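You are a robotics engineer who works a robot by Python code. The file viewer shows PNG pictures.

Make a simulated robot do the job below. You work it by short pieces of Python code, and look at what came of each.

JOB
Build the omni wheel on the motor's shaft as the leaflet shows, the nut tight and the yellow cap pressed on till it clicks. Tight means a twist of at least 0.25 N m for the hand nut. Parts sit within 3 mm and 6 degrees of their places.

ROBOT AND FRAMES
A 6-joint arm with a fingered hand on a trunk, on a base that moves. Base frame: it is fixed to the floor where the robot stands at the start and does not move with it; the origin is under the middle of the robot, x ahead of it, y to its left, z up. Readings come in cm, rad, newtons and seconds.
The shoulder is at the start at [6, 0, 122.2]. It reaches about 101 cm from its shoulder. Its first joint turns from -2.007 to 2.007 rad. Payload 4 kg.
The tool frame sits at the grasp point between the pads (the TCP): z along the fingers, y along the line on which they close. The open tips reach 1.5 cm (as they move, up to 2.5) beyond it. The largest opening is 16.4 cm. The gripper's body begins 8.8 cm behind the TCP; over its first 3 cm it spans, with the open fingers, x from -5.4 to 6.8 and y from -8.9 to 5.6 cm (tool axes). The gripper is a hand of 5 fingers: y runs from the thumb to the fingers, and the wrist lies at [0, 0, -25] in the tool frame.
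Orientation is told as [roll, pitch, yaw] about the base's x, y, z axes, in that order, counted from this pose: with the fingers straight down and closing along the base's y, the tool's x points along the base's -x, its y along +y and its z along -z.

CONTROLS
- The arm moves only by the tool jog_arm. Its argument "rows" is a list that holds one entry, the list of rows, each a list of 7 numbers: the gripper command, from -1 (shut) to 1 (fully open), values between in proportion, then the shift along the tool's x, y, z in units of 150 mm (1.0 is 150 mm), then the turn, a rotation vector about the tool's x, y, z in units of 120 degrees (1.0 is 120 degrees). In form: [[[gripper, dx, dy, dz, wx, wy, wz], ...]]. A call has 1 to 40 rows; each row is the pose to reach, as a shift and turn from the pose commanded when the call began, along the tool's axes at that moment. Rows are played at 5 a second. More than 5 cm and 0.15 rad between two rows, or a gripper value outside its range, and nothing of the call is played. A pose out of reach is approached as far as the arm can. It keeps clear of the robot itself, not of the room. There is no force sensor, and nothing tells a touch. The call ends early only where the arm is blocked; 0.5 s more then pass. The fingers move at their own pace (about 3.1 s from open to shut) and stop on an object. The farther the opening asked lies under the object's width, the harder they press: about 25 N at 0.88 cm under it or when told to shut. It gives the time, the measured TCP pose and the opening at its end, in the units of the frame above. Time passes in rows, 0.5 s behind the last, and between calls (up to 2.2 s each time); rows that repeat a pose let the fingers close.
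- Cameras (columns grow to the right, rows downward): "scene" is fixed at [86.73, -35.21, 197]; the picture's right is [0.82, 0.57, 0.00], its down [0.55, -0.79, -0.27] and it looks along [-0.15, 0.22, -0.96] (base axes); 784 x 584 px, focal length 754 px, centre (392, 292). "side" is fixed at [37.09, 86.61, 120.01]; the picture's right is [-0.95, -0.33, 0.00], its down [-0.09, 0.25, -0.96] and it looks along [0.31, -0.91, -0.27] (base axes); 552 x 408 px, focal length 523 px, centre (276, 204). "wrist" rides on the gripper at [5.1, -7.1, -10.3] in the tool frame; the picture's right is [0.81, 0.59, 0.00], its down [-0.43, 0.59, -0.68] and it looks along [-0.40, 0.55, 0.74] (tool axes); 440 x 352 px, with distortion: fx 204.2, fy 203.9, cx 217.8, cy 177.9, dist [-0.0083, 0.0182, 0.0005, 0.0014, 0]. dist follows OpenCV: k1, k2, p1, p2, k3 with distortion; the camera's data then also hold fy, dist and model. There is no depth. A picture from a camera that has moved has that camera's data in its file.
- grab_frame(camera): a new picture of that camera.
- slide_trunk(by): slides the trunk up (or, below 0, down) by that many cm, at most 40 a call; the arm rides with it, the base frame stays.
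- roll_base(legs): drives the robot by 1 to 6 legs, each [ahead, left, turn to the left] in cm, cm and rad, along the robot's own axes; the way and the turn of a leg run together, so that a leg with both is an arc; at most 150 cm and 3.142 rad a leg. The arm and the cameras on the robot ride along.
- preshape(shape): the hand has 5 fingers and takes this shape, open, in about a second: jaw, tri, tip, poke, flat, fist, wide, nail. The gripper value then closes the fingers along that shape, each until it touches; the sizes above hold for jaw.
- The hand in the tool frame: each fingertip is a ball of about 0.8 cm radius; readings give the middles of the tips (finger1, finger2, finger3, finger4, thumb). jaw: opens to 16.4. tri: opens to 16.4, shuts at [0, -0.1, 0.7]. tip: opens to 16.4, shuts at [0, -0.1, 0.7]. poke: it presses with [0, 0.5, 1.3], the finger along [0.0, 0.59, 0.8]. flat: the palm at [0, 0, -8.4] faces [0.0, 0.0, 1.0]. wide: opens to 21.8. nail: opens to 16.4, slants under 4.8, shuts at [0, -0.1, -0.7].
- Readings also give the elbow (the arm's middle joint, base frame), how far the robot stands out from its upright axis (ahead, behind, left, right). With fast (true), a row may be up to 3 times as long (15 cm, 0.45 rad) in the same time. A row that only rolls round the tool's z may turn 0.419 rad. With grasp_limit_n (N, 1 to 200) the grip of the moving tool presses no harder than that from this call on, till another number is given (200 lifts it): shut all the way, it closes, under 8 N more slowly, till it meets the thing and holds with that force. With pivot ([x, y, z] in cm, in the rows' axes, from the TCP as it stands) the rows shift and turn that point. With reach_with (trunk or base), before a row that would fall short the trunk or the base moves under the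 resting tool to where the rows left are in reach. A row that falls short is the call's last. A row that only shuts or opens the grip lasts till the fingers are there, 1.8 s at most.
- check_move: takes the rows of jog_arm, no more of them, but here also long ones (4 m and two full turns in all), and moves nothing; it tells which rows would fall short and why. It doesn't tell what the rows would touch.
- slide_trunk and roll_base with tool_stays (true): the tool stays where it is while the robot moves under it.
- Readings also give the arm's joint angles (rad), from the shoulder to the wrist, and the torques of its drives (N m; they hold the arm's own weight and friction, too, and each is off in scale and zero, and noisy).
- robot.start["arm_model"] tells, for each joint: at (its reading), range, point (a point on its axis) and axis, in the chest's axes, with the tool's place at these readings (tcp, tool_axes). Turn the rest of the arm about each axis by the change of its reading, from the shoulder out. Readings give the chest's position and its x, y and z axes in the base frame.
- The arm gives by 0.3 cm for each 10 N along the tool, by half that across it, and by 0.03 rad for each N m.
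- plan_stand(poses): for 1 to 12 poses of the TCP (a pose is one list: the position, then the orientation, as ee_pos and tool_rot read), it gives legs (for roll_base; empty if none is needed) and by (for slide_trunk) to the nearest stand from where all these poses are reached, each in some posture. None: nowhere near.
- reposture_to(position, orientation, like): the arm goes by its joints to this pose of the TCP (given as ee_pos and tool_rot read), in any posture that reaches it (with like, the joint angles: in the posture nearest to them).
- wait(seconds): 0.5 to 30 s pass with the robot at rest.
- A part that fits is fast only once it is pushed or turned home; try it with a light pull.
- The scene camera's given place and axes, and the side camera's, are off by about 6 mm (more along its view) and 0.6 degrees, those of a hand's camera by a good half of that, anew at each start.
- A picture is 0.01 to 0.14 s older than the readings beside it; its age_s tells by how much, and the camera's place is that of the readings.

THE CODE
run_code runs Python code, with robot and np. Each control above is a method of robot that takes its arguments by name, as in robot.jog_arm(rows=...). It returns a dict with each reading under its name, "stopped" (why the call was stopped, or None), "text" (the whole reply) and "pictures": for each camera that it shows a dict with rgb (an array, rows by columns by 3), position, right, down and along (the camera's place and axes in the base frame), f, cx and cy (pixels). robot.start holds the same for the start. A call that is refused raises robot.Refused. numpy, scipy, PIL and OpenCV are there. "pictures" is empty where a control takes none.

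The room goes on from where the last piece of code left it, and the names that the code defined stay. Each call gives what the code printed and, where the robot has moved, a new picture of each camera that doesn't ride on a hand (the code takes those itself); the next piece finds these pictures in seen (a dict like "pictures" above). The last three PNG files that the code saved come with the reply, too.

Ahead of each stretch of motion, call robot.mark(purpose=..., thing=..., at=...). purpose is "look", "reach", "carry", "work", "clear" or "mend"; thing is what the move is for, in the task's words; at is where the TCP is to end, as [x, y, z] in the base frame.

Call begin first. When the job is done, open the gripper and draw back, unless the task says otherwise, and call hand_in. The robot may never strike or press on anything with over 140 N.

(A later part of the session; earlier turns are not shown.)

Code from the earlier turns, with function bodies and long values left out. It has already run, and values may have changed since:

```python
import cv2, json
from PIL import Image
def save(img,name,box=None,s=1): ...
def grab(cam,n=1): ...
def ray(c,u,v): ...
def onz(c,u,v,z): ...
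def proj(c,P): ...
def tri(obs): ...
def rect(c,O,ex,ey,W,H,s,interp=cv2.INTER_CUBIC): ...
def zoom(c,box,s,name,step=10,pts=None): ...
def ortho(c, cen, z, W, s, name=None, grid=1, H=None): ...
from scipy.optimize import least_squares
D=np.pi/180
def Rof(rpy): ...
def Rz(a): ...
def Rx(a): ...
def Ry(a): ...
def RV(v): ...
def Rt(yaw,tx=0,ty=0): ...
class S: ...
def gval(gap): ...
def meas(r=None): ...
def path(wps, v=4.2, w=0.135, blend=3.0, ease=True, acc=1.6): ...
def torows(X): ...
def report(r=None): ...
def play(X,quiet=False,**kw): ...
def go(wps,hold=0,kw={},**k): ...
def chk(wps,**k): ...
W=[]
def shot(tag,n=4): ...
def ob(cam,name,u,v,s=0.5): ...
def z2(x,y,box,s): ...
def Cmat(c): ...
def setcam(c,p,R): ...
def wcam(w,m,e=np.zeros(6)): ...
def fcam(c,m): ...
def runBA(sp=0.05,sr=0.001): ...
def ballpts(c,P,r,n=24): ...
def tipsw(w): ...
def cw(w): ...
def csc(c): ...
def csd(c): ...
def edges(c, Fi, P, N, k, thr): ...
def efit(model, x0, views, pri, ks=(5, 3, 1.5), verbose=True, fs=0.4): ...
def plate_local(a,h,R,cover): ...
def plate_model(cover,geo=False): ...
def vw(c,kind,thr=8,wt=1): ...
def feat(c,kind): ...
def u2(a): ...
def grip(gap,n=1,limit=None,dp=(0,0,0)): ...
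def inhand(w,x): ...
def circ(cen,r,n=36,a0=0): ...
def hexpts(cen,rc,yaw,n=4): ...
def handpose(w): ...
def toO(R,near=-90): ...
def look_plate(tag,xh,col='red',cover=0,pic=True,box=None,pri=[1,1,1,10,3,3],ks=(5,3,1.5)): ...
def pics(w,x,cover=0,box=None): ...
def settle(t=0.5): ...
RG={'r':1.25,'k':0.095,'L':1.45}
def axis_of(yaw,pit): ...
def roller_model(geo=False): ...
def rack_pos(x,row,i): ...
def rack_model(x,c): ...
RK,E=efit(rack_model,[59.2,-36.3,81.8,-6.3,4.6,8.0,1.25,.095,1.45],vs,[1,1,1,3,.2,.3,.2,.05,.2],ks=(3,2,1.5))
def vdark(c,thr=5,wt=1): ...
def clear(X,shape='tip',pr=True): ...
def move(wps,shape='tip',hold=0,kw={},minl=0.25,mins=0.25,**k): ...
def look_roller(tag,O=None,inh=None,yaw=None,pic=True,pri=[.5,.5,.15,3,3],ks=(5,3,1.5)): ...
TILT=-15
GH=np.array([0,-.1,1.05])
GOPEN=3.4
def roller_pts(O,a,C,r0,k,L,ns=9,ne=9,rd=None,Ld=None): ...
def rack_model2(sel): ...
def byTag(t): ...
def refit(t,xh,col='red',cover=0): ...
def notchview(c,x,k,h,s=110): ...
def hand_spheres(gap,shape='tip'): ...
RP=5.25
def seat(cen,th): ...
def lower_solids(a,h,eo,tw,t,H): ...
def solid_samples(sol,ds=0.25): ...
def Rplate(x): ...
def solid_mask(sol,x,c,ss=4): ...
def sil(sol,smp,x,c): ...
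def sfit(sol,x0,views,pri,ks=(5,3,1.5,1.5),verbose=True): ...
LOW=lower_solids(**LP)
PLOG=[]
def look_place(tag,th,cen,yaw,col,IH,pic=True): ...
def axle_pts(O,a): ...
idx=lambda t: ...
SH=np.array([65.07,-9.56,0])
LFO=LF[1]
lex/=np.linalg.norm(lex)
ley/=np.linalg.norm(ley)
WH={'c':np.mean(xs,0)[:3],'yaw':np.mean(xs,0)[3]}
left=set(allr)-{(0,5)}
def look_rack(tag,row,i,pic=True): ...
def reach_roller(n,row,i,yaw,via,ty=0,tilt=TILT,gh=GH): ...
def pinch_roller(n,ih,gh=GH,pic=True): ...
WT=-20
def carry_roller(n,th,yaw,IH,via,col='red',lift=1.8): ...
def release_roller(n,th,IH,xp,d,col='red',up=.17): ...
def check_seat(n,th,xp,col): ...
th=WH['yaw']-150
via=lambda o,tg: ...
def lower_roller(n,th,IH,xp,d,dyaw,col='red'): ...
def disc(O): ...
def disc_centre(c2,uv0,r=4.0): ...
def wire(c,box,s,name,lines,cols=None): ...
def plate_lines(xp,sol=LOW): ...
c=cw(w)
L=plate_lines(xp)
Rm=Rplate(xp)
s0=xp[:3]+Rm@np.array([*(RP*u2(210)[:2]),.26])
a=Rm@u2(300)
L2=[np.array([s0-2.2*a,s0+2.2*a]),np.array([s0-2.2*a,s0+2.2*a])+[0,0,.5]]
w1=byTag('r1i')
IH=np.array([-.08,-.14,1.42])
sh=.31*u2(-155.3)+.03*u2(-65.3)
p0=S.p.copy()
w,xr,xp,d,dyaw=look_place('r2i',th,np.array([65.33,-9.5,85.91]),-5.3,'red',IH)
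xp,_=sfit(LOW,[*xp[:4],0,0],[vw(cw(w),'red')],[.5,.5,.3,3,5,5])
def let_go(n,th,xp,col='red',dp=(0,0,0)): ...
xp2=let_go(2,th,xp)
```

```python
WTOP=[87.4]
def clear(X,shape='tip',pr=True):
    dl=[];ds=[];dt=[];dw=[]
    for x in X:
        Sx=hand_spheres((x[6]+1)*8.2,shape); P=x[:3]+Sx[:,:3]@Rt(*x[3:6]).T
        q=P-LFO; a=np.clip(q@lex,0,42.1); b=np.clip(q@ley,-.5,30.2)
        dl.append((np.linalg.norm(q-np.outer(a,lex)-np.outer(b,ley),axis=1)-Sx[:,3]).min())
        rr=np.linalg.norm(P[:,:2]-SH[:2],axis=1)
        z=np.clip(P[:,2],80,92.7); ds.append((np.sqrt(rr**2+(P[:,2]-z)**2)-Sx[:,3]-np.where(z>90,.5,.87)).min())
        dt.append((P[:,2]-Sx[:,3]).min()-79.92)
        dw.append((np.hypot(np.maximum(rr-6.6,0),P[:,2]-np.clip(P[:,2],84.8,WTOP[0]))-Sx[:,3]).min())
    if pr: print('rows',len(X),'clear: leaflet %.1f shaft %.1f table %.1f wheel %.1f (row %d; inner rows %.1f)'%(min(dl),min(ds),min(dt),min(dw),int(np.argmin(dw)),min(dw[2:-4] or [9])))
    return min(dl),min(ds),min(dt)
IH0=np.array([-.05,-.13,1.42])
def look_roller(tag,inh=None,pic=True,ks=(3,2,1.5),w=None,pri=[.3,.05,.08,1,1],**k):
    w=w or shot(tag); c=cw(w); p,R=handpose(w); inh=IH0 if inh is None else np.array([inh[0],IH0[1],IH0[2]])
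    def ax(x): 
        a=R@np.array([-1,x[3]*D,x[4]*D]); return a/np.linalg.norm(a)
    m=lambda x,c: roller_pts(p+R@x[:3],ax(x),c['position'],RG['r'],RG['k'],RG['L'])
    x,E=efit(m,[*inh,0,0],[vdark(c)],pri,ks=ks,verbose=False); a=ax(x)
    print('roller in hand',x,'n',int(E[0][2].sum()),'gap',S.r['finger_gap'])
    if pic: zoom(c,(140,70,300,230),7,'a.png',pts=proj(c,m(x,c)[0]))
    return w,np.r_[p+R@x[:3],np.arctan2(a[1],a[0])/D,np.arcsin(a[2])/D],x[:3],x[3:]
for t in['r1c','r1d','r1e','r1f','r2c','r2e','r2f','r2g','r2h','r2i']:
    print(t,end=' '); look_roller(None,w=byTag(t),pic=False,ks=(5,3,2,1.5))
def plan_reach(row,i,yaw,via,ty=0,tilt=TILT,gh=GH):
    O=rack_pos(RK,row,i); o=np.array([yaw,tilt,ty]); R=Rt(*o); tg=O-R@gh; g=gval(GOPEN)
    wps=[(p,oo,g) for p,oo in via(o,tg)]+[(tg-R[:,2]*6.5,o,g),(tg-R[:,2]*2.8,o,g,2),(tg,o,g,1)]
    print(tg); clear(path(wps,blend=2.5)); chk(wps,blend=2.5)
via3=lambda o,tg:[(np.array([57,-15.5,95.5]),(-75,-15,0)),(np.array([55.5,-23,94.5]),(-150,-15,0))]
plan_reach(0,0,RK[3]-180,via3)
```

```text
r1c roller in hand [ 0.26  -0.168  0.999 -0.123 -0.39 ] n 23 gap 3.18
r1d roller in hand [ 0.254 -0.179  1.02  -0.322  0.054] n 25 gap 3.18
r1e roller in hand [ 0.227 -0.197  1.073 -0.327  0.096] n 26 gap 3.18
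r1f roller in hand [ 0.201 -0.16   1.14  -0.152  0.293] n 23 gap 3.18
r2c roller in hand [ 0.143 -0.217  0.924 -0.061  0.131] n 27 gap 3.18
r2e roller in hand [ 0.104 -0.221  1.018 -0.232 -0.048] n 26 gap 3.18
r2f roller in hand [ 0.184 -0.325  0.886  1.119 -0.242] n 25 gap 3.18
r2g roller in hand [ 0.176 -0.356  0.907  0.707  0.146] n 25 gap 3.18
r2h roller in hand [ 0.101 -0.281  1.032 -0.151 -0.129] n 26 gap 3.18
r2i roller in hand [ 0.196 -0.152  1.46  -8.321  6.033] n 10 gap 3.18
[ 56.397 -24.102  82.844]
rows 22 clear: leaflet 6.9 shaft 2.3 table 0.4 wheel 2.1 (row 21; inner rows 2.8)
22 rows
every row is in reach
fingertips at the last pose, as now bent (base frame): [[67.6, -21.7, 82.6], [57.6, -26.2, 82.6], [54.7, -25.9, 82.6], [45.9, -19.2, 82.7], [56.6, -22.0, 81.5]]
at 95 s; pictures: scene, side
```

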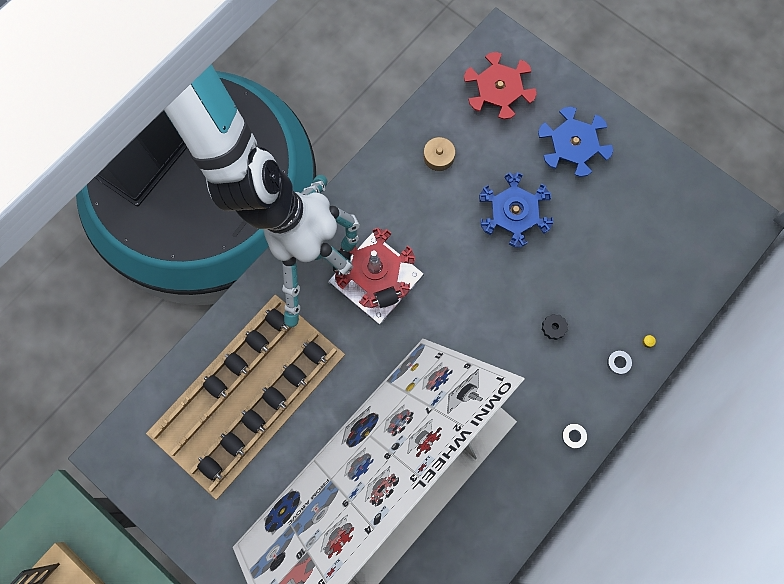

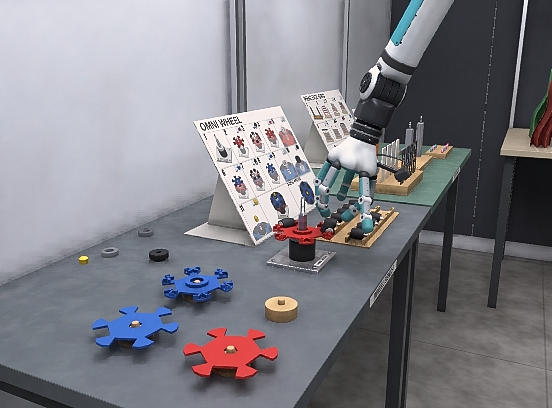

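```python
IH0=np.array([.12,-.22,1.0]); KR=[1.036]
def look_roller(tag,inh=None,pic=True,ks=(3,2,1.5),w=None,pri=[.3,.15,.025,.5,.5],pr=True,**k):
    w=w or shot(tag); c=cw(w); p,R=handpose(w); inh=IH0 if inh is None else np.array([inh[0],inh[1],IH0[2]])
    def ax(x): 
        a=R@np.array([-1,x[3]*D,x[4]*D]); return a/np.linalg.norm(a)
    m=lambda x,c: roller_pts(p+R@x[:3],ax(x),c['position'],RG['r'],RG['k'],RG['L'])
    x,E=efit(m,[*inh,0,0],[vdark(c)],pri,ks=ks,verbose=False); a=ax(x)
    if pr: print('roller in hand',x,'n',int(E[0][2].sum()),'gap',S.r['finger_gap'])
    if pic: zoom(c,(140,70,300,230),7,'a.png',pts=proj(c,m(x,c)[0]))
    O=c['position']+(p+R@x[:3]-c['position'])*KR[0]
    return w,np.r_[O,np.arctan2(a[1],a[0])/D,np.arcsin(a[2])/D],x[:3],x[3:]
PL={t:x for t,x in PLOG}
for t,thn in[('r1e',-35),('r1f',-35),('r1g',-35),('r1h',-35),('r2e',-155),('r2f',-155),('r2g',-155),('r2h',-155),('r2i',-155)]:
    print(t,end=' '); w,xr,ih,ah=look_roller(None,w=byTag(t),pic=False); x0=PL[t]
    dd=xr[:3]-x0[:3]-(Rplate(x0)@np.array([*(RP*u2(thn+5)[:2]),.26])); print('    off seat rad %.2f tan %.2f z %.2f'%(dd@u2(thn),dd@u2(thn+90),dd[2]))
```

```text
r1e roller in hand [ 0.26  -0.238  1.004 -0.155  0.346] n 26 gap 3.18
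    off seat rad 0.03 tan -0.10 z 1.77
r1f roller in hand [ 0.267 -0.239  1.007  0.116  1.275] n 23 gap 3.18
    off seat rad -0.35 tan -0.10 z 0.53
r1g roller in hand [ 0.27  -0.275  1.001  0.166  0.091] n 24 gap 3.18
    off seat rad -0.19 tan -0.04 z 0.15
r1h roller in hand [ 0.325 -0.454  1.002  0.155 -0.067] n 22 gap 3.18
    off seat rad -0.11 tan -0.06 z -0.03
r2e roller in hand [ 0.115 -0.232  0.998 -0.115  0.06 ] n 26 gap 3.18
    off seat rad 0.21 tan -0.20 z 1.45
r2f roller in hand [ 0.137 -0.291  0.99   0.194 -0.523] n 24 gap 3.18
    off seat rad -0.26 tan 0.12 z 0.44
r2g roller in hand [ 0.139 -0.335  0.976  0.063 -0.193] n 25 gap 3.18
    off seat rad -0.30 tan 0.16 z 0.42
r2h roller in hand [ 0.117 -0.315  0.996 -0.253  0.052] n 24 gap 3.18
    off seat rad -0.27 tan 0.04 z 0.45
r2i roller in hand [ 0.209 -0.163  0.998 -0.144  0.118] n 9 gap 3.18
    off seat rad 1.04 tan -0.05 z 3.11
at 95 s; pictures: none, as the robot has not moved
```

```python
KR[0]=1.034; WH['c']=np.array([65.03,-9.55,85.87]); WH['yaw']=-5.4
def look_place(tag,th,cen,yaw,col,IH,pic=True):
    w,xr,ih,ah=look_roller(tag,inh=IH,pic=False); c=cw(w)
    xp,pp=sfit(LOW,[*cen,yaw,0,0],[vw(c,col)],[.5,.5,.3,3,1,1],ks=(6,4,3,1.5,1.5)); PLOG.append((tag,xp))
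    thn=xp[3]+30+60*np.round((th-xp[3]-30)/60)
    d=seat(xp[:3],thn)-xr[:3]; dyaw=(thn+90-xr[3]+90)%180-90
    print('to seat: radial %.2f tang %.2f z %.2f  dyaw %.1f pitch %.1f'%(d@u2(thn),d@u2(thn+90),d[2],dyaw,xr[4]))
    if pic:
        p,R=handpose(w); a=zoom(c,(150,80,330,230),5,'a.png',pts=np.vstack([proj(c,roller_model()(np.r_[p+R@ih,xr[3:]],c)[0]),pp[0]]))
        c2=csd(w['side']); zoom(c2,(260,190,350,255),9,'b.png')
    return w,xr,xp,d,dyaw
def plan_carry(th,yaw,IH,via,lift=1.8):
    o=np.array([yaw,WT,0]); tg=seat(WH['c'],th)-Rt(*o)@IH+[0,0,.25]; g=S.g
    return ([(S.p+[0,0,lift+1],S.o,g,1.0)] if lift else [])+[(p,oo,g) for p,oo in via(o,tg)]+[(tg+[0,0,1.7],o,g,1.5)],tg
def carry_roller(n,th,yaw,IH,via,col='red',lift=1.8):
    wps,tg=plan_carry(th,yaw,IH,via,lift)
    robot.mark(purpose='carry',thing='roller %d'%n,at=list(map(float,tg)))
    move(wps,'hold',v=3.8,acc=1.3,blend=2.2)
    return look_place('r%de'%n,th,WH['c']-.3*u2(th),WH['yaw'],col,IH)
def check_seat(n,th,xp,col):
    w=shot('r%ds'%n); c=cw(w)
    xp,pp=sfit(LOW,[*xp[:4],0,0],[vw(c,col)],[.5,.5,.3,3,5,5],ks=(6,4,3,1.5,1.5)); PLOG.append((w['tag'],xp))
    thn=xp[3]+30+60*np.round((th-xp[3]-30)/60); s0=seat(xp[:3],thn)
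    xr,E=efit(roller_model(),[*s0,thn+90,0],[vdark(c)],[.5,.5,.01,3,3],ks=(4,2,1.5)); d=xr[:3]-s0
    print('seated? radial %.2f tang %.2f (if z is right), pitch %.1f'%(d@u2(thn),d@u2(thn+90),xr[4]))
    zoom(c,(160,70,320,210),6,'a.png',pts=proj(c,np.vstack([roller_pts(s0,u2(thn+90),c['position'],1.25,.08,1.49)[0],axle_pts(s0,u2(thn+90))])))
    zoom(csd(w['side']),(260,190,350,255),9,'b.png')
    if max(abs(xp[4]),abs(xp[5]))<1.5: WH['yaw']=xp[3]
    return xp
def pinch_roller(n,ih,gh=GH,pic=True,lift=1.6):
    R=Rt(*S.o); d=ih-gh; assert np.abs(d[:2]).max()<0.7 and 2<d[2]<3.6
    X=path([(S.p+R@(d*[1,1,.35]),S.o,S.g,1.2),(S.p+R@d,S.o,S.g,1.0)],blend=.5)
    X=np.vstack([X,X[-1],np.r_[X[-1,:6],gval(1.4)]])
    if lift: X=np.vstack([X]+[X[-1]+np.r_[0,0,z,0,0,0,0] for z in(.3,.9,lift)])
    play(X,grasp_limit_n=7); print(S.r['fingertips'])
    return look_roller('r%dc'%n,ks=(5,3,2,1.5),pic=pic)
w,ih=reach_roller(3,0,0,RK[3]-180,via3)
```

```text
rows 19 clear: leaflet 8.2 shaft 2.3 table 3.1 wheel 2.7 (row 0; inner rows 3.1)
t 99.5 pos [ 56.24 -23.15  85.38] err [-0.237  0.232 -0.169] roterr(deg) [-0.062  0.064  0.232] gap 3.33 stopped None
rack fit [ 56.394 -24.305  81.76 ] roller [-0.02  -0.038  0.003] n 33 in hand [0.124 0.235 3.823]
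at 100 s; pictures: scene, side, a.png
```

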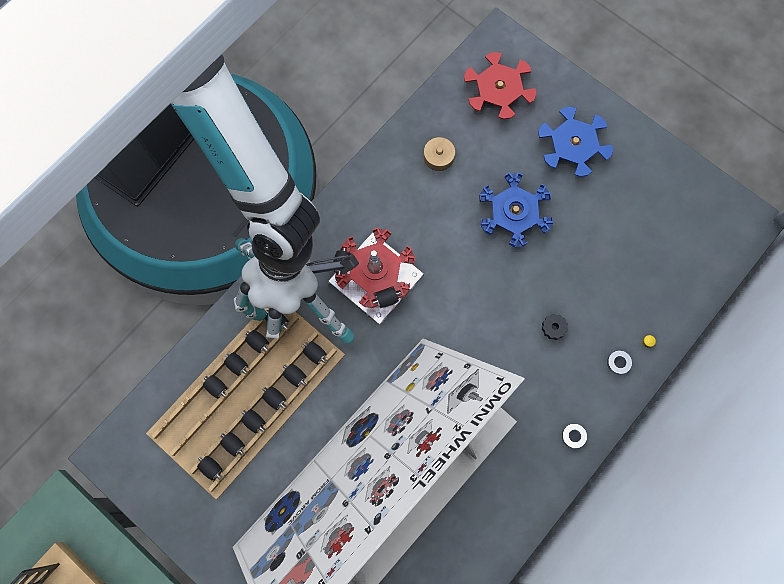

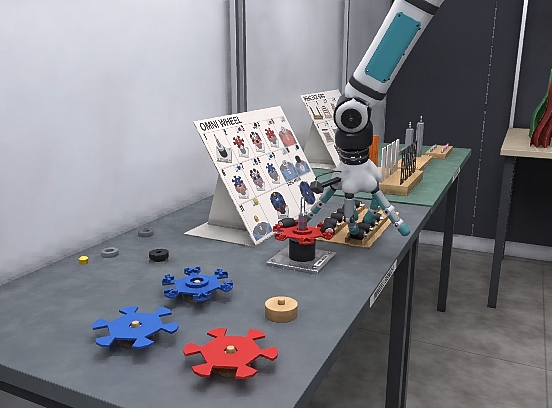

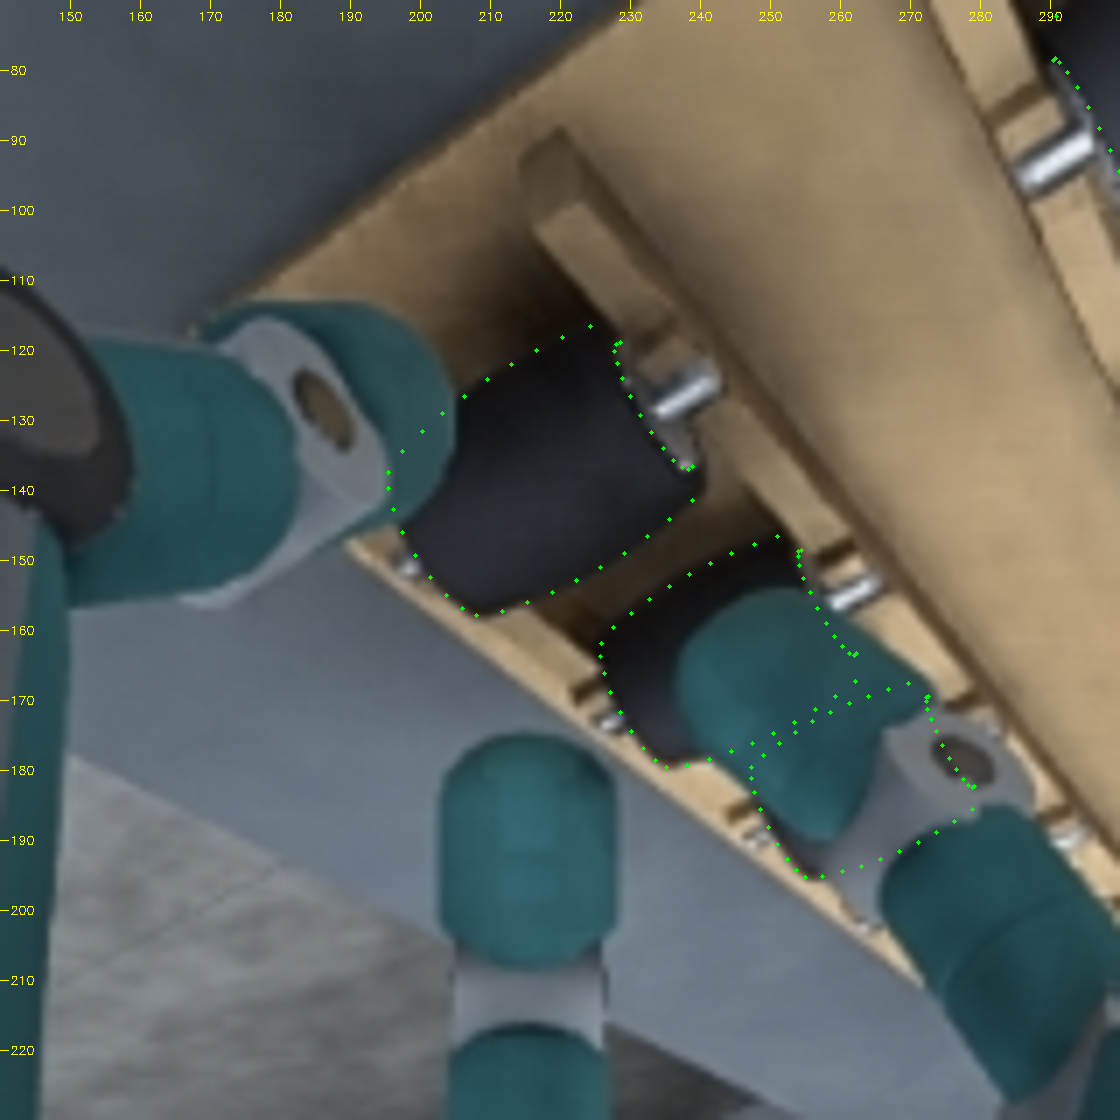

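```python
GH=np.array([.08,-.17,1.05])
w,xr,ih,ah=pinch_roller(3,ih,GH); left.discard((0,0))
```

```text
t 102.3 pos [ 56.45 -24.58  84.63] err [ 0.051 -0.091  0.055] roterr(deg) [ 0.008  0.172 -0.054] gap 2.26 stopped None
[[9.68, -3.13, 0.19], [1.0, 1.57, 0.63], [-1.06, 1.45, 0.49], [-9.89, -3.16, 0.03], [0.08, -2.01, 0.75]]
roller in hand [ 0.072 -0.347  0.999 -0.153  3.247] n 26 gap 2.26
at 102 s; pictures: scene, side, a.png
```

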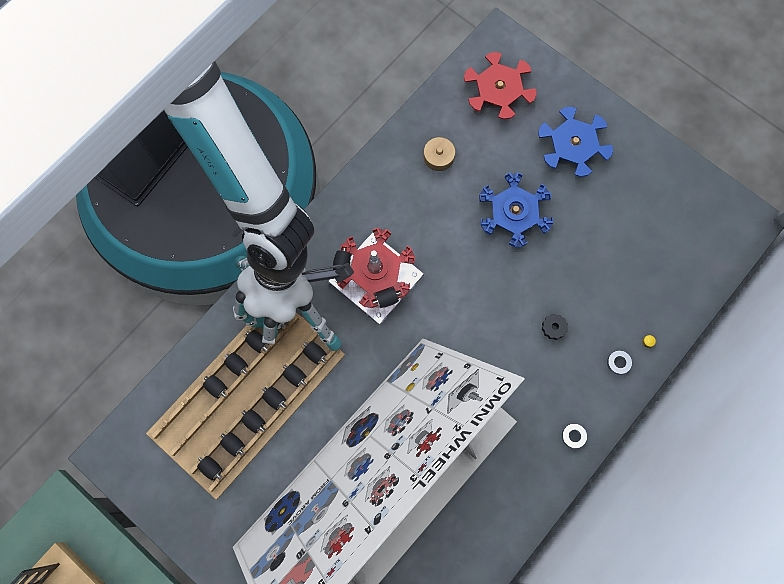

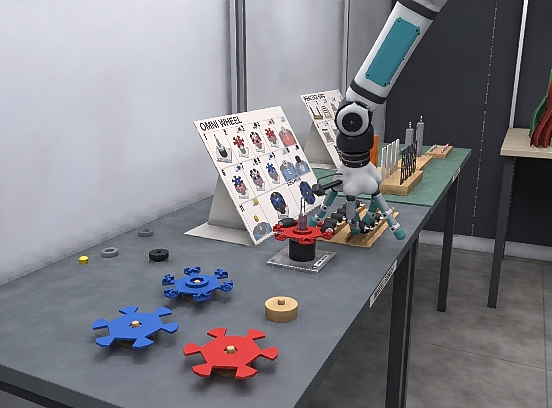

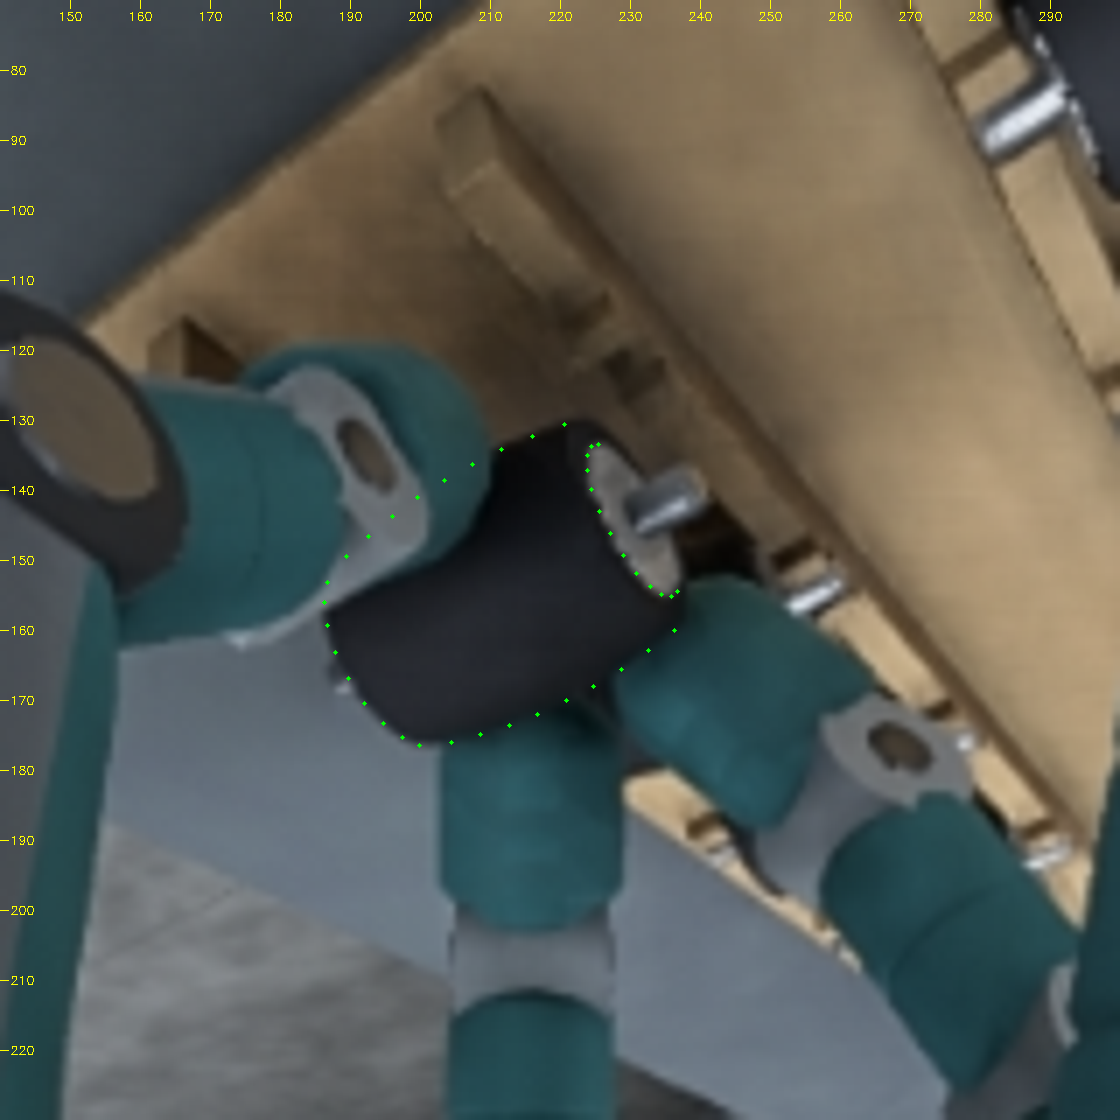

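```python
for pri in([.3,.15,.025,5,5],[.3,.3,.3,5,5]):
    w,xr,ih,ah=look_roller(None,w=W[-1],pri=pri,ks=(4,3,2,1.5))
    for t in('r2c','r1d','r2e'): look_roller(None,w=byTag(t),pri=pri,ks=(4,3,2,1.5),pic=False)
w2=shot('r3d'); look_roller(None,w=w2,pri=pri,ks=(4,3,2,1.5))
zoom(cw(byTag('r2c')),(140,70,300,230),7,'b.png');
```

```text
roller in hand [ 0.07  -0.355  1.    -0.598  3.251] n 26 gap 2.26
roller in hand [ 0.105 -0.191  0.991 -0.719 -0.48 ] n 27 gap 2.26
roller in hand [ 0.265 -0.198  0.997 -0.398  0.226] n 25 gap 2.26
roller in hand [ 0.116 -0.232  0.997 -0.174  0.124] n 25 gap 2.26
roller in hand [ 0.08  -0.364  0.984 -0.496  3.418] n 26 gap 2.26
roller in hand [ 0.177 -0.253  0.869  0.226  0.842] n 27 gap 2.26
roller in hand [ 0.419 -0.294  0.744  2.485  3.163] n 25 gap 2.26
roller in hand [ 0.135 -0.249  0.964  0.056  0.474] n 25 gap 2.26
roller in hand [ 0.071 -0.361  0.999 -0.759  3.273] n 25 gap 2.26
at 102 s; pictures: a.png, b.png
```

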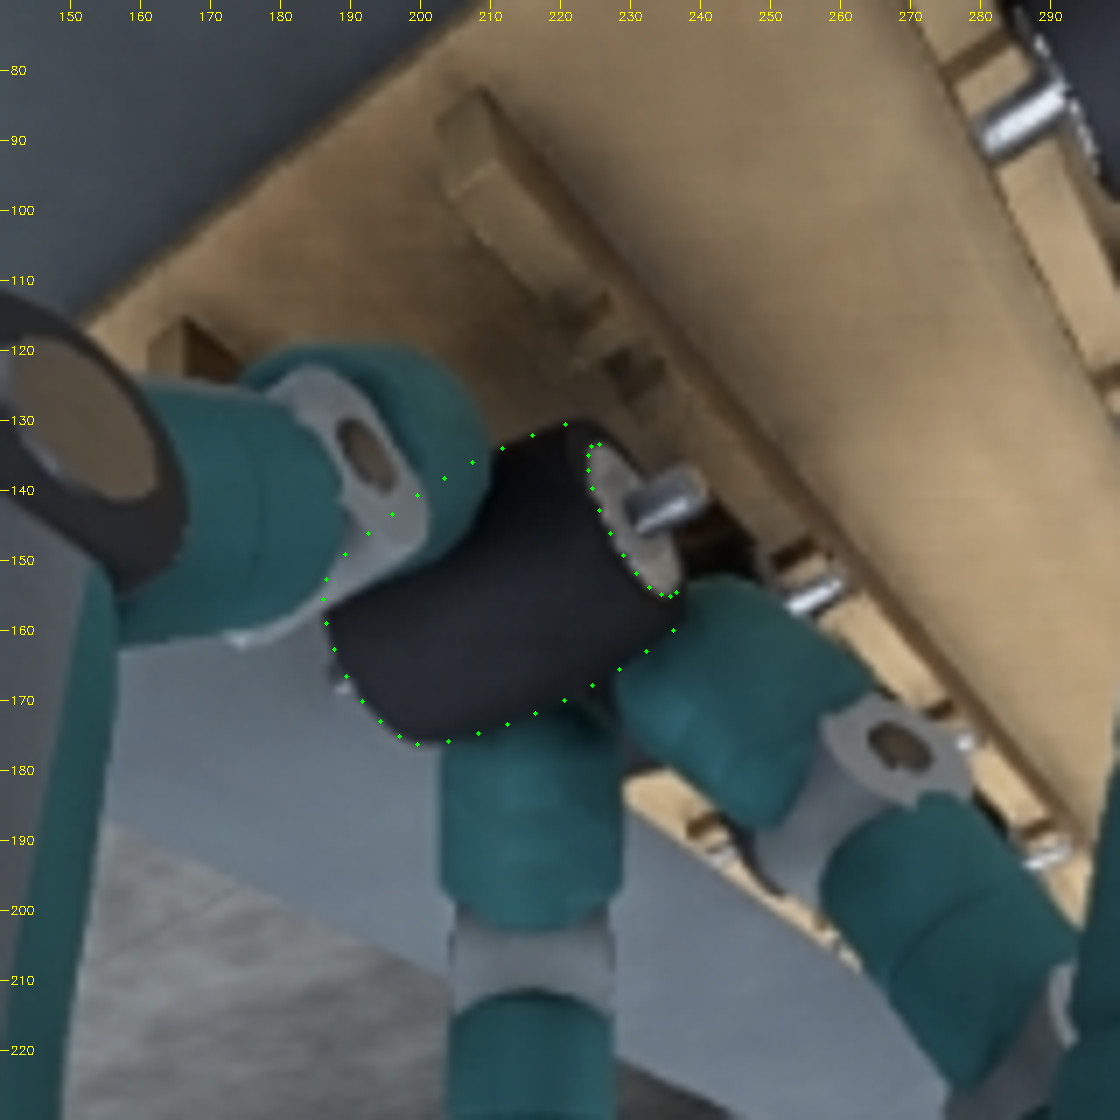

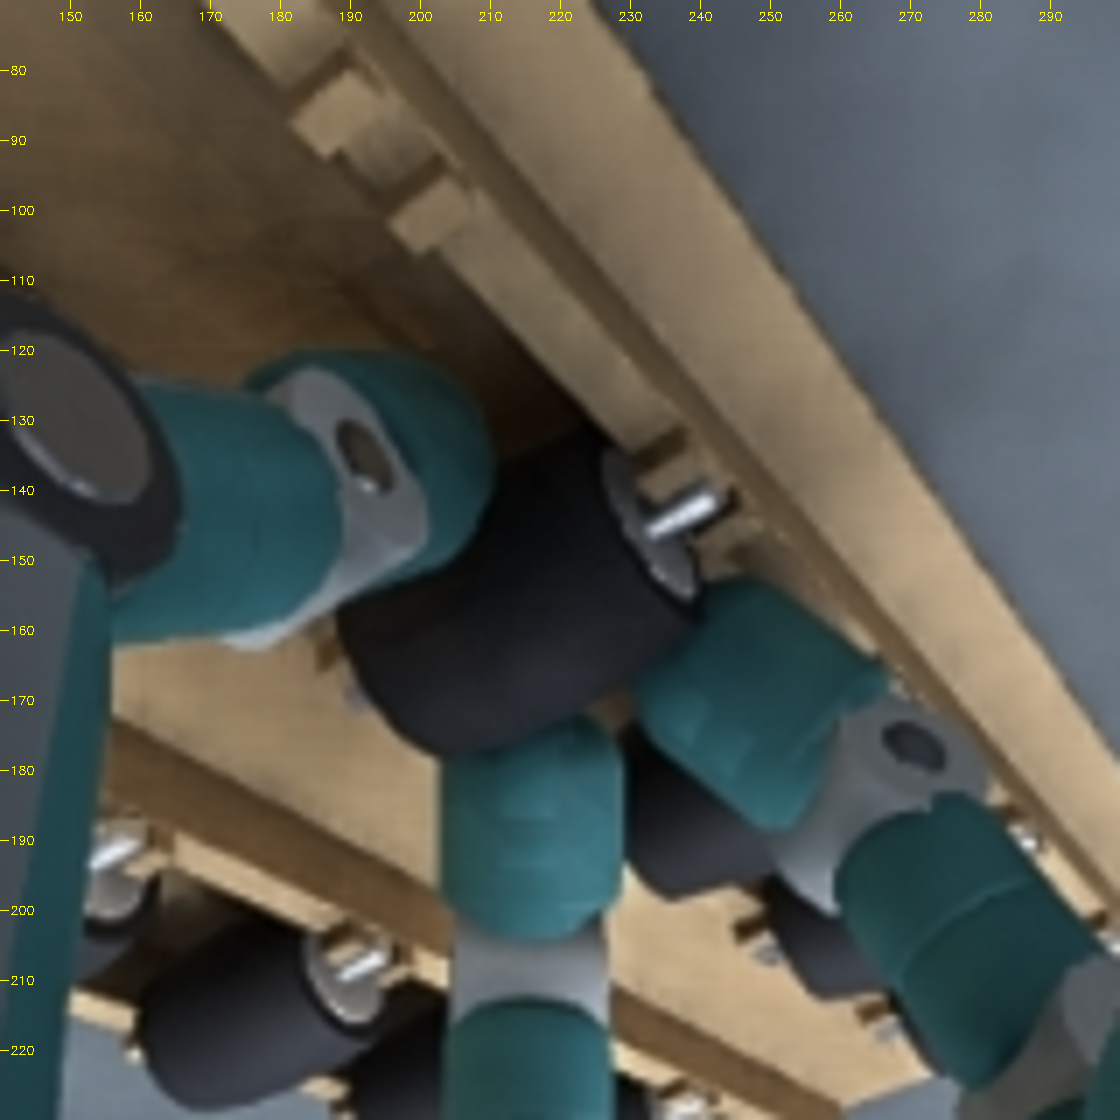

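```python
def level_ty(yaw,tilt,ah):
    a=np.array([-1,ah[0]*D,ah[1]*D]); return float(least_squares(lambda t:[(Rt(yaw,tilt,t[0])@a)[2]],[0.]).x[0])
def plan_carry(th,yaw,IH,via,lift=0,ah=(0,0)):
    o=np.array([yaw,WT,level_ty(yaw,WT,ah)]); a=Rt(*o)@np.array([-1,ah[0]*D,ah[1]*D]); o[0]+=(yaw-np.arctan2(a[1],a[0])/D+90)%180-90
    tg=seat(WH['c'],th)-Rt(*o)@IH+[0,0,.25]; g=S.g
    return ([(S.p+[0,0,lift+1],S.o,g,1.0)] if lift else [])+[(p,oo,g) for p,oo in via(o,tg)]+[(tg+[0,0,1.7],o,g,1.5)],tg
def carry_roller(n,th,yaw,IH,via,col='red',lift=0,ah=(0,0)):
    wps,tg=plan_carry(th,yaw,IH,via,lift,ah)
    robot.mark(purpose='carry',thing='roller %d'%n,at=list(map(float,tg)))
    move(wps,'hold',v=3.8,acc=1.3,blend=2.2)
    return look_place('r%de'%n,th,WH['c']-.3*u2(th),WH['yaw'],col,IH)
th=WH['yaw']+90; IH=np.array([.07,-.35,1.0]); AH=(-.5,3.3)
via=lambda o,tg:[(S.p+[0,.5,4],S.o),(np.array([59,-19,96.]),o),(np.array([64.5,-5,97.]),o),(tg+[0,0,1.7]+u2(th)*1.5+[0,0,4],o)]
wps,tg=plan_carry(th,th+90-360,IH,via,0,AH); print(wps[-1]); 
dl,ds,dt=clear(path(wps,v=3.8,acc=1.3,blend=2.2),'hold'); chk(wps)
if ds>.5: w,xr,xp,d,dyaw=carry_roller(3,th,th+90-360,IH,via,ah=AH)
```

```text
(array([65.516, -4.309, 89.142]), array([-184.869,  -20.   ,   -3.478]), np.float64(-0.8292682926829268), 1.5)
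rows 13 clear: leaflet 8.2 shaft 1.8 table 3.3 wheel -0.7 (row 12; inner rows 4.1)
12 rows
every row is in reach
fingertips at the last pose, as now bent (base frame): [[75.3, -2.5, 87.3], [66.3, -6.0, 89.0], [64.3, -5.8, 89.1], [55.9, -0.3, 88.5], [65.6, -2.7, 87.8]]
rows 13 clear: leaflet 8.2 shaft 1.8 table 3.3 wheel -0.7 (row 12; inner rows 4.1)
t 105.3 pos [65.45 -4.17 88.98] err [-0.066  0.139 -0.162] roterr(deg) [-0.014  0.057 -0.104] gap 2.27 stopped None
roller in hand [ 0.1   -0.392  1.005  0.115  3.733] n 23 gap 2.27
sfit [65.015 -9.816 85.866 -5.385 -0.708  0.201] bias 0.13 n [122] medres 0.275 sig [0.015 0.034 0.024 0.143]
to seat: radial -0.11 tang -0.20 z -1.51  dyaw -0.6 pitch -0.0
at 105 s; pictures: scene, side, a.png, b.png
```

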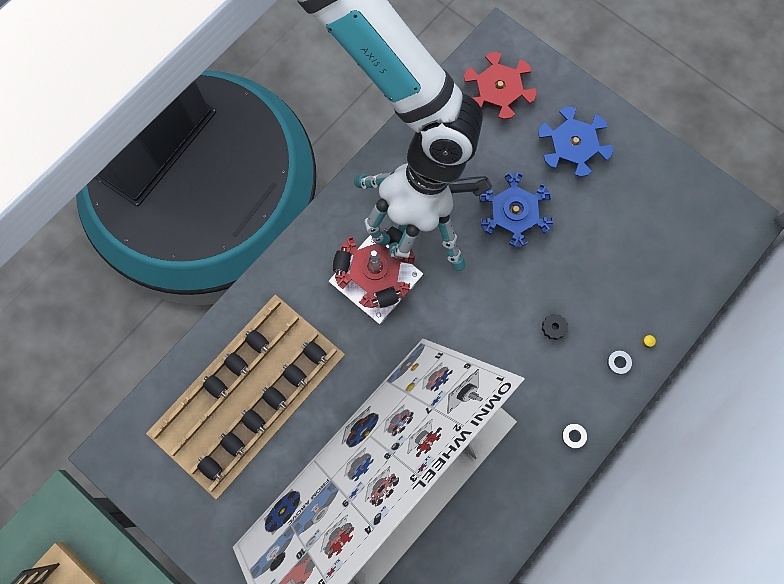

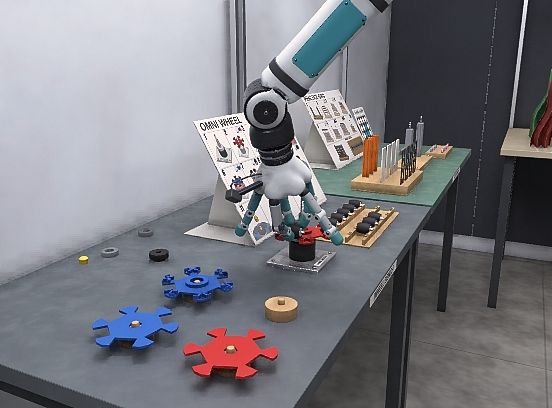

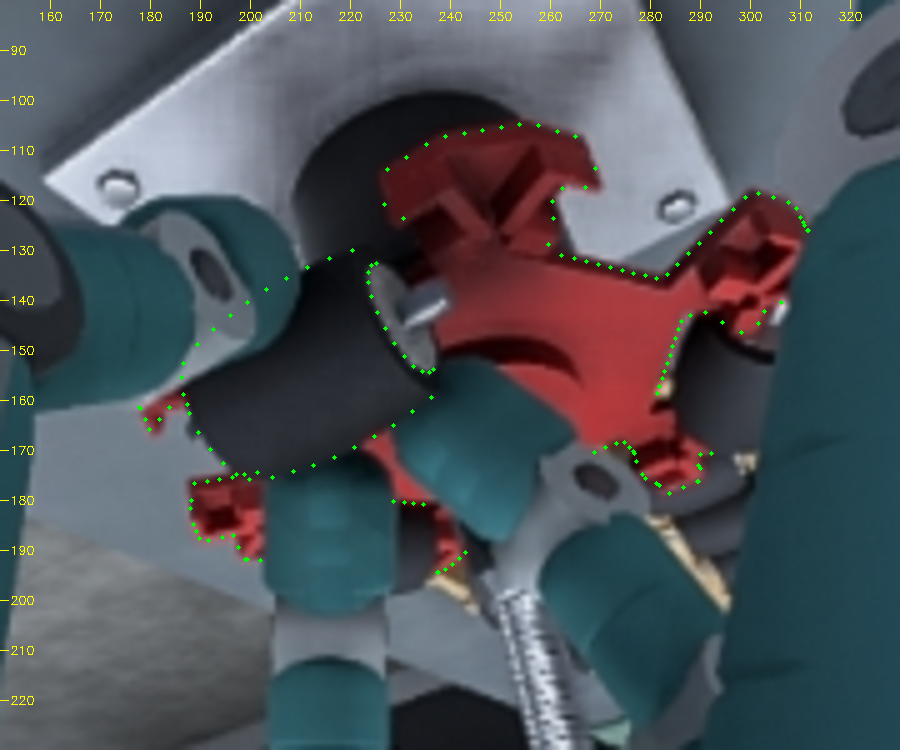

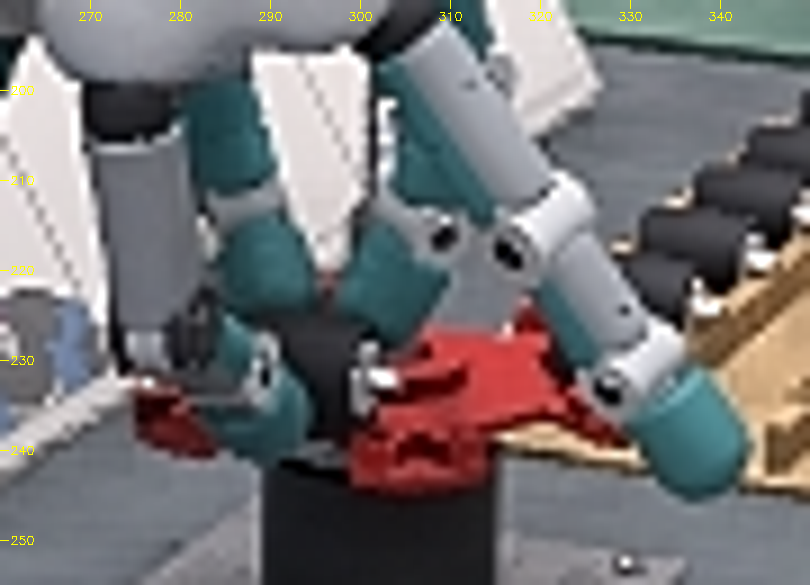

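```python
XS=np.array([64.96,-9.53,85.86])
def side_check(w,xr,xp,th,s=24,name='a.png'):
    c2=csd(w['side']); O=XS+[0,0,WH['c'][2]-85.87]+(xr[:3]-xp[:3]); a=axis_of(xr[3],xr[4]); b=np.cross(a,[0,0,1]); b/=np.linalg.norm(b); n=np.cross(b,a)
    t=np.linspace(0,2*np.pi,33); ring=lambda r,s:O+s*a+r*(np.outer(np.cos(t),b)+np.outer(np.sin(t),n))
    sg=np.sign(a@(c2['position']-O)); L=[ring(.8,1.49*sg),ring(.25,2.2*sg),ring(1.25,0)]
    u,v=proj(c2,O[None])[0].astype(int); box=(u-20,v-14,u+20,v+14)
    A=wire(c2,box,s,name,L); B=wire(c2,box,s,name,[]); Image.fromarray(np.vstack([A,B])).save(name)
side_check(w,xr,xp,th)
```

```text
at 105 s; pictures: a.png
```

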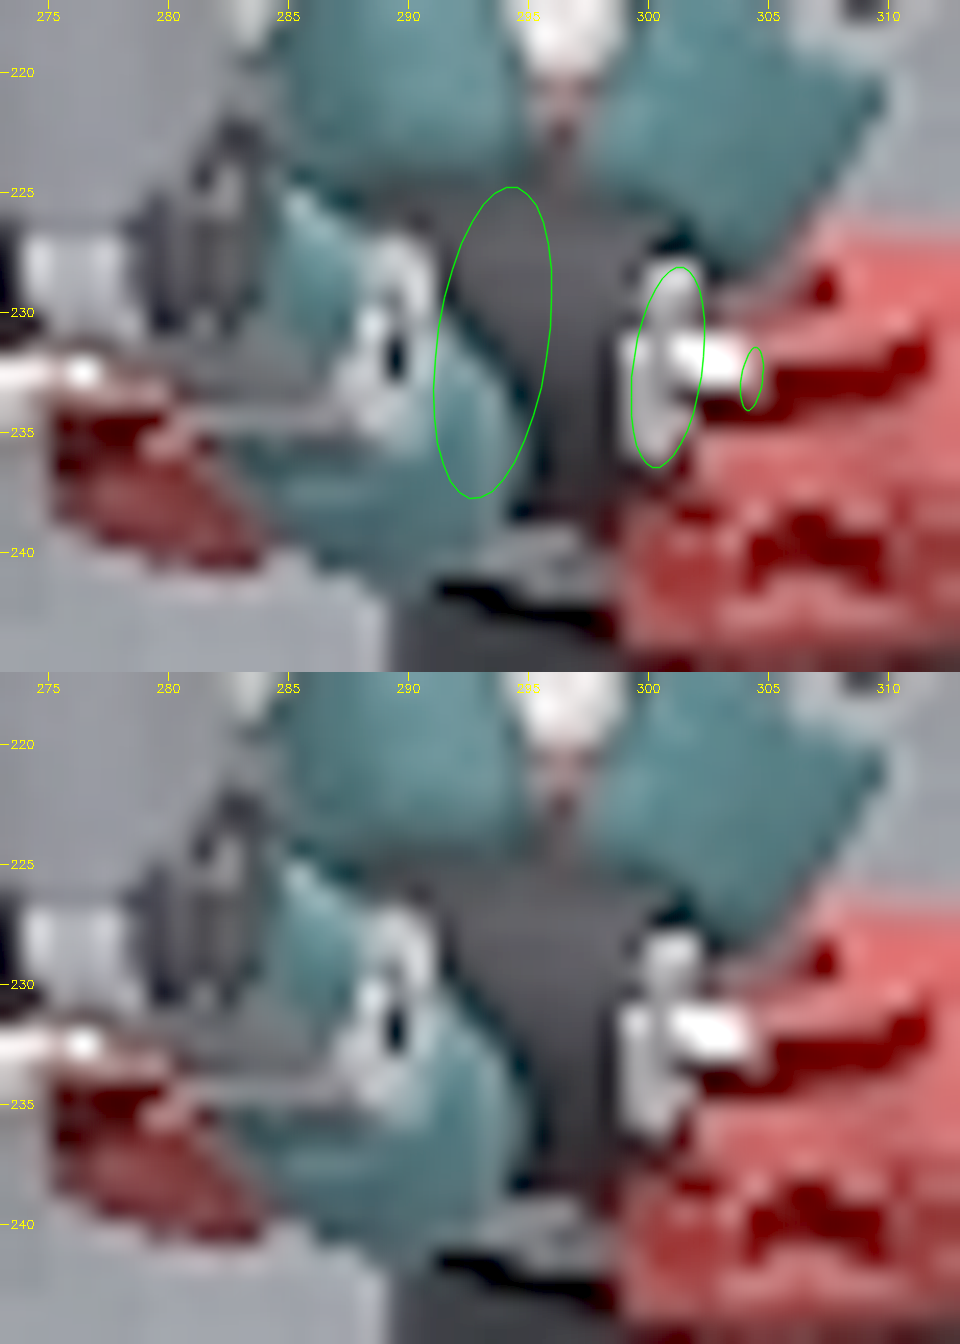

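```python
def lower_roller(n,th,IH,xp,d,dyaw,col='red'):
    assert np.abs(d[:2]).max()<.9 and -2.2<d[2]<-1.1 and abs(dyaw)<4
    o=S.o+[.6*dyaw,0,0]
    go([(S.p+d*[1,1,0]+[0,0,-.2],o,S.g,.8),(S.p+d+[0,0,.75],o,S.g,.8)],blend=.3)
    return look_place('r%df'%n,th,xp[:3],xp[3],col,IH)
w,xr,xp,d,dyaw=lower_roller(3,th,IH,xp,d,dyaw); side_check(w,xr,xp,th,16,'b.png')
```

```text
t 106.0 pos [65.58 -4.4  88.4 ] err [-0.125  0.037  0.019] roterr(deg) [-0.013  0.057  0.389] gap 2.27 stopped None
roller in hand [ 0.092 -0.376  1.007  0.24   3.447] n 22 gap 2.27
sfit [64.95  -9.868 85.857 -5.46  -0.457  0.077] bias 0.33 n [115] medres 0.263 sig [0.015 0.033 0.02  0.159]
to seat: radial 0.05 tang 0.02 z -0.86  dyaw -0.8 pitch 0.2
at 106 s; pictures: scene, side, a.png, b.png
```

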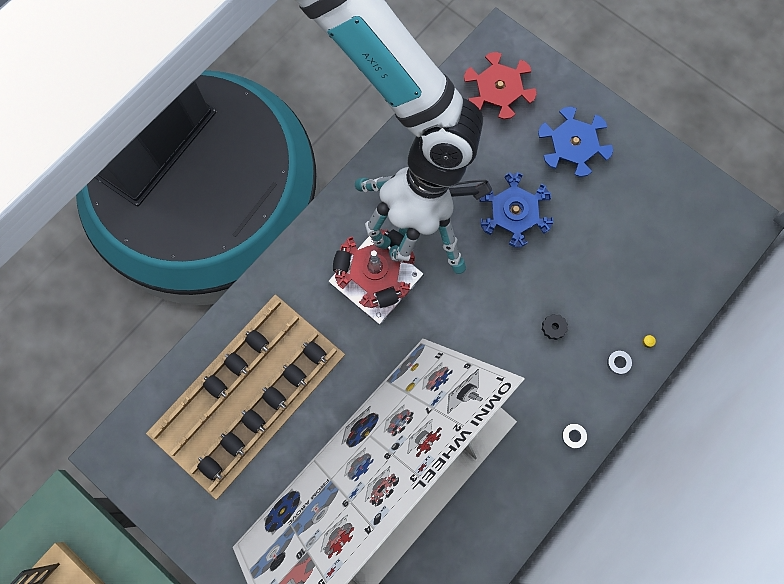

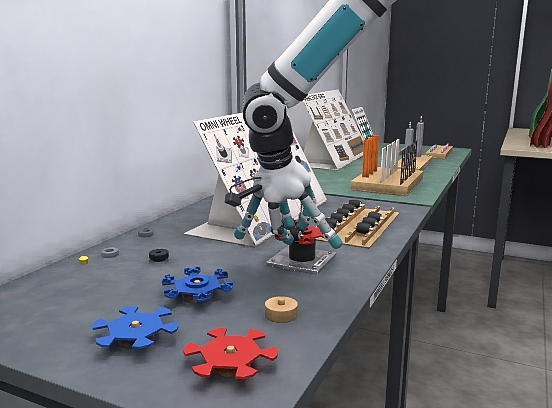

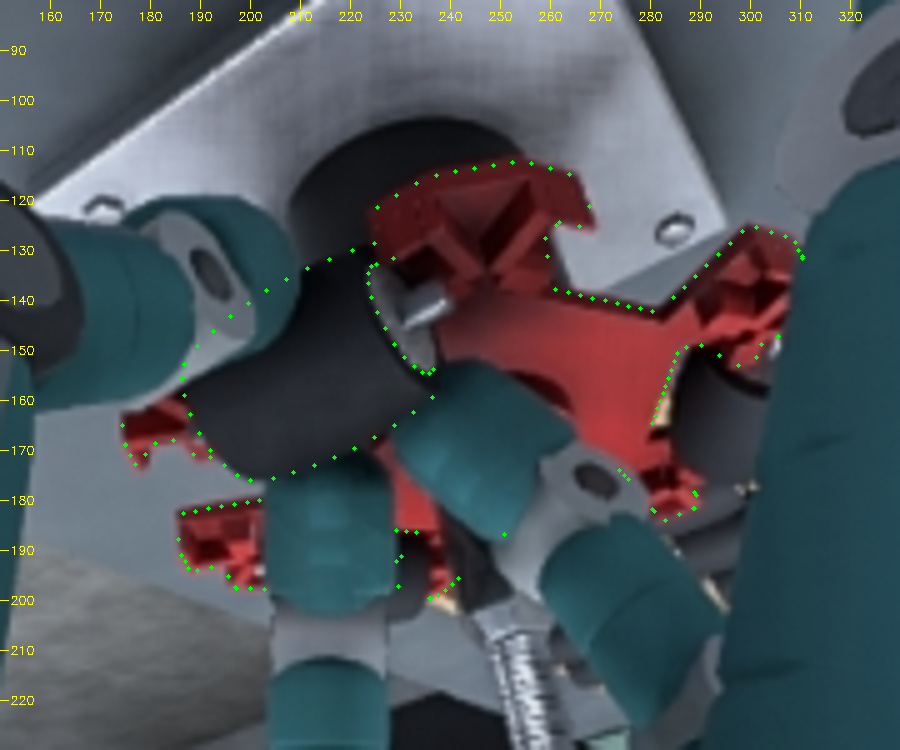

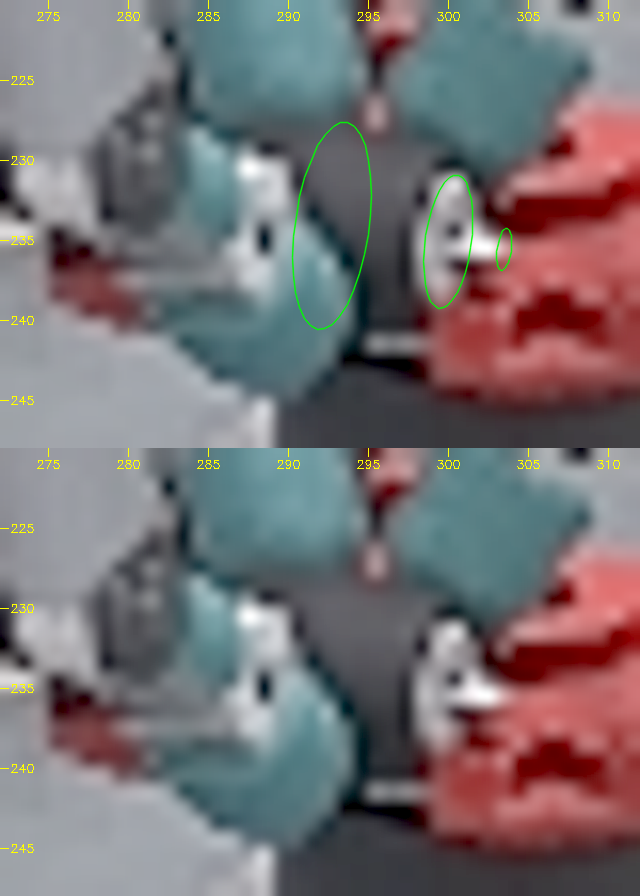

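```python
def release_roller(n,th,IH,xp,d,col='red',up=.2):
    assert np.abs(d[:2]).max()<.3 and -1.1<d[2]<-.35
    play(path([(S.p+d*[1,1,1]+[0,0,up],S.o,S.g,.5)]))
    w,xr,xp,d,dyaw=look_place('r%dg'%n,th,xp[:3],xp[3],col,IH,True)
    globals().update(w=w,xr=xr,xp=xp,d=d)
    if abs(d@u2(th))>.19 or abs(d@u2(th+90))>.15 or max(abs(xp[4]),abs(xp[5]))>1.6 or d[2]<-.42: print('NOT RELEASED'); return None
    return let_go(n,th,xp,col)
xq=release_roller(3,th,IH,xp,d+.05*u2(th+90))
```

```text
t 106.7 pos [65.46 -4.42 87.67] err [-0.18  -0.043 -0.05 ] roterr(deg) [-0.101  0.298 -0.177] gap 2.27 stopped None
roller in hand [ 0.089 -0.373  1.011  0.246  3.119] n 24 gap 2.27
sfit [64.972 -9.913 85.842 -4.965 -0.285  0.335] bias 0.35 n [116] medres 0.243 sig [0.016 0.029 0.019 0.183]
to seat: radial -0.03 tang -0.04 z -0.24  dyaw 0.3 pitch 0.7
t 109.0 pos [65.85 -3.29 90.55] err [-0.065  0.083  0.016] roterr(deg) [-0.057  0.177 -0.181] gap 3.42 stopped None
sfit [64.935 -9.809 85.868 -4.833 -0.397  0.049] bias 0.16 n [173] medres 0.207 sig [0.012 0.028 0.022 0.166]
fit [ 65.338  -4.607  86.13  174.113   1.139] n [30] medres 0.141
seated? radial -0.03 tang 0.04 (if z is right), pitch 1.1
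at 109 s; pictures: scene, side, a.png, b.png
```

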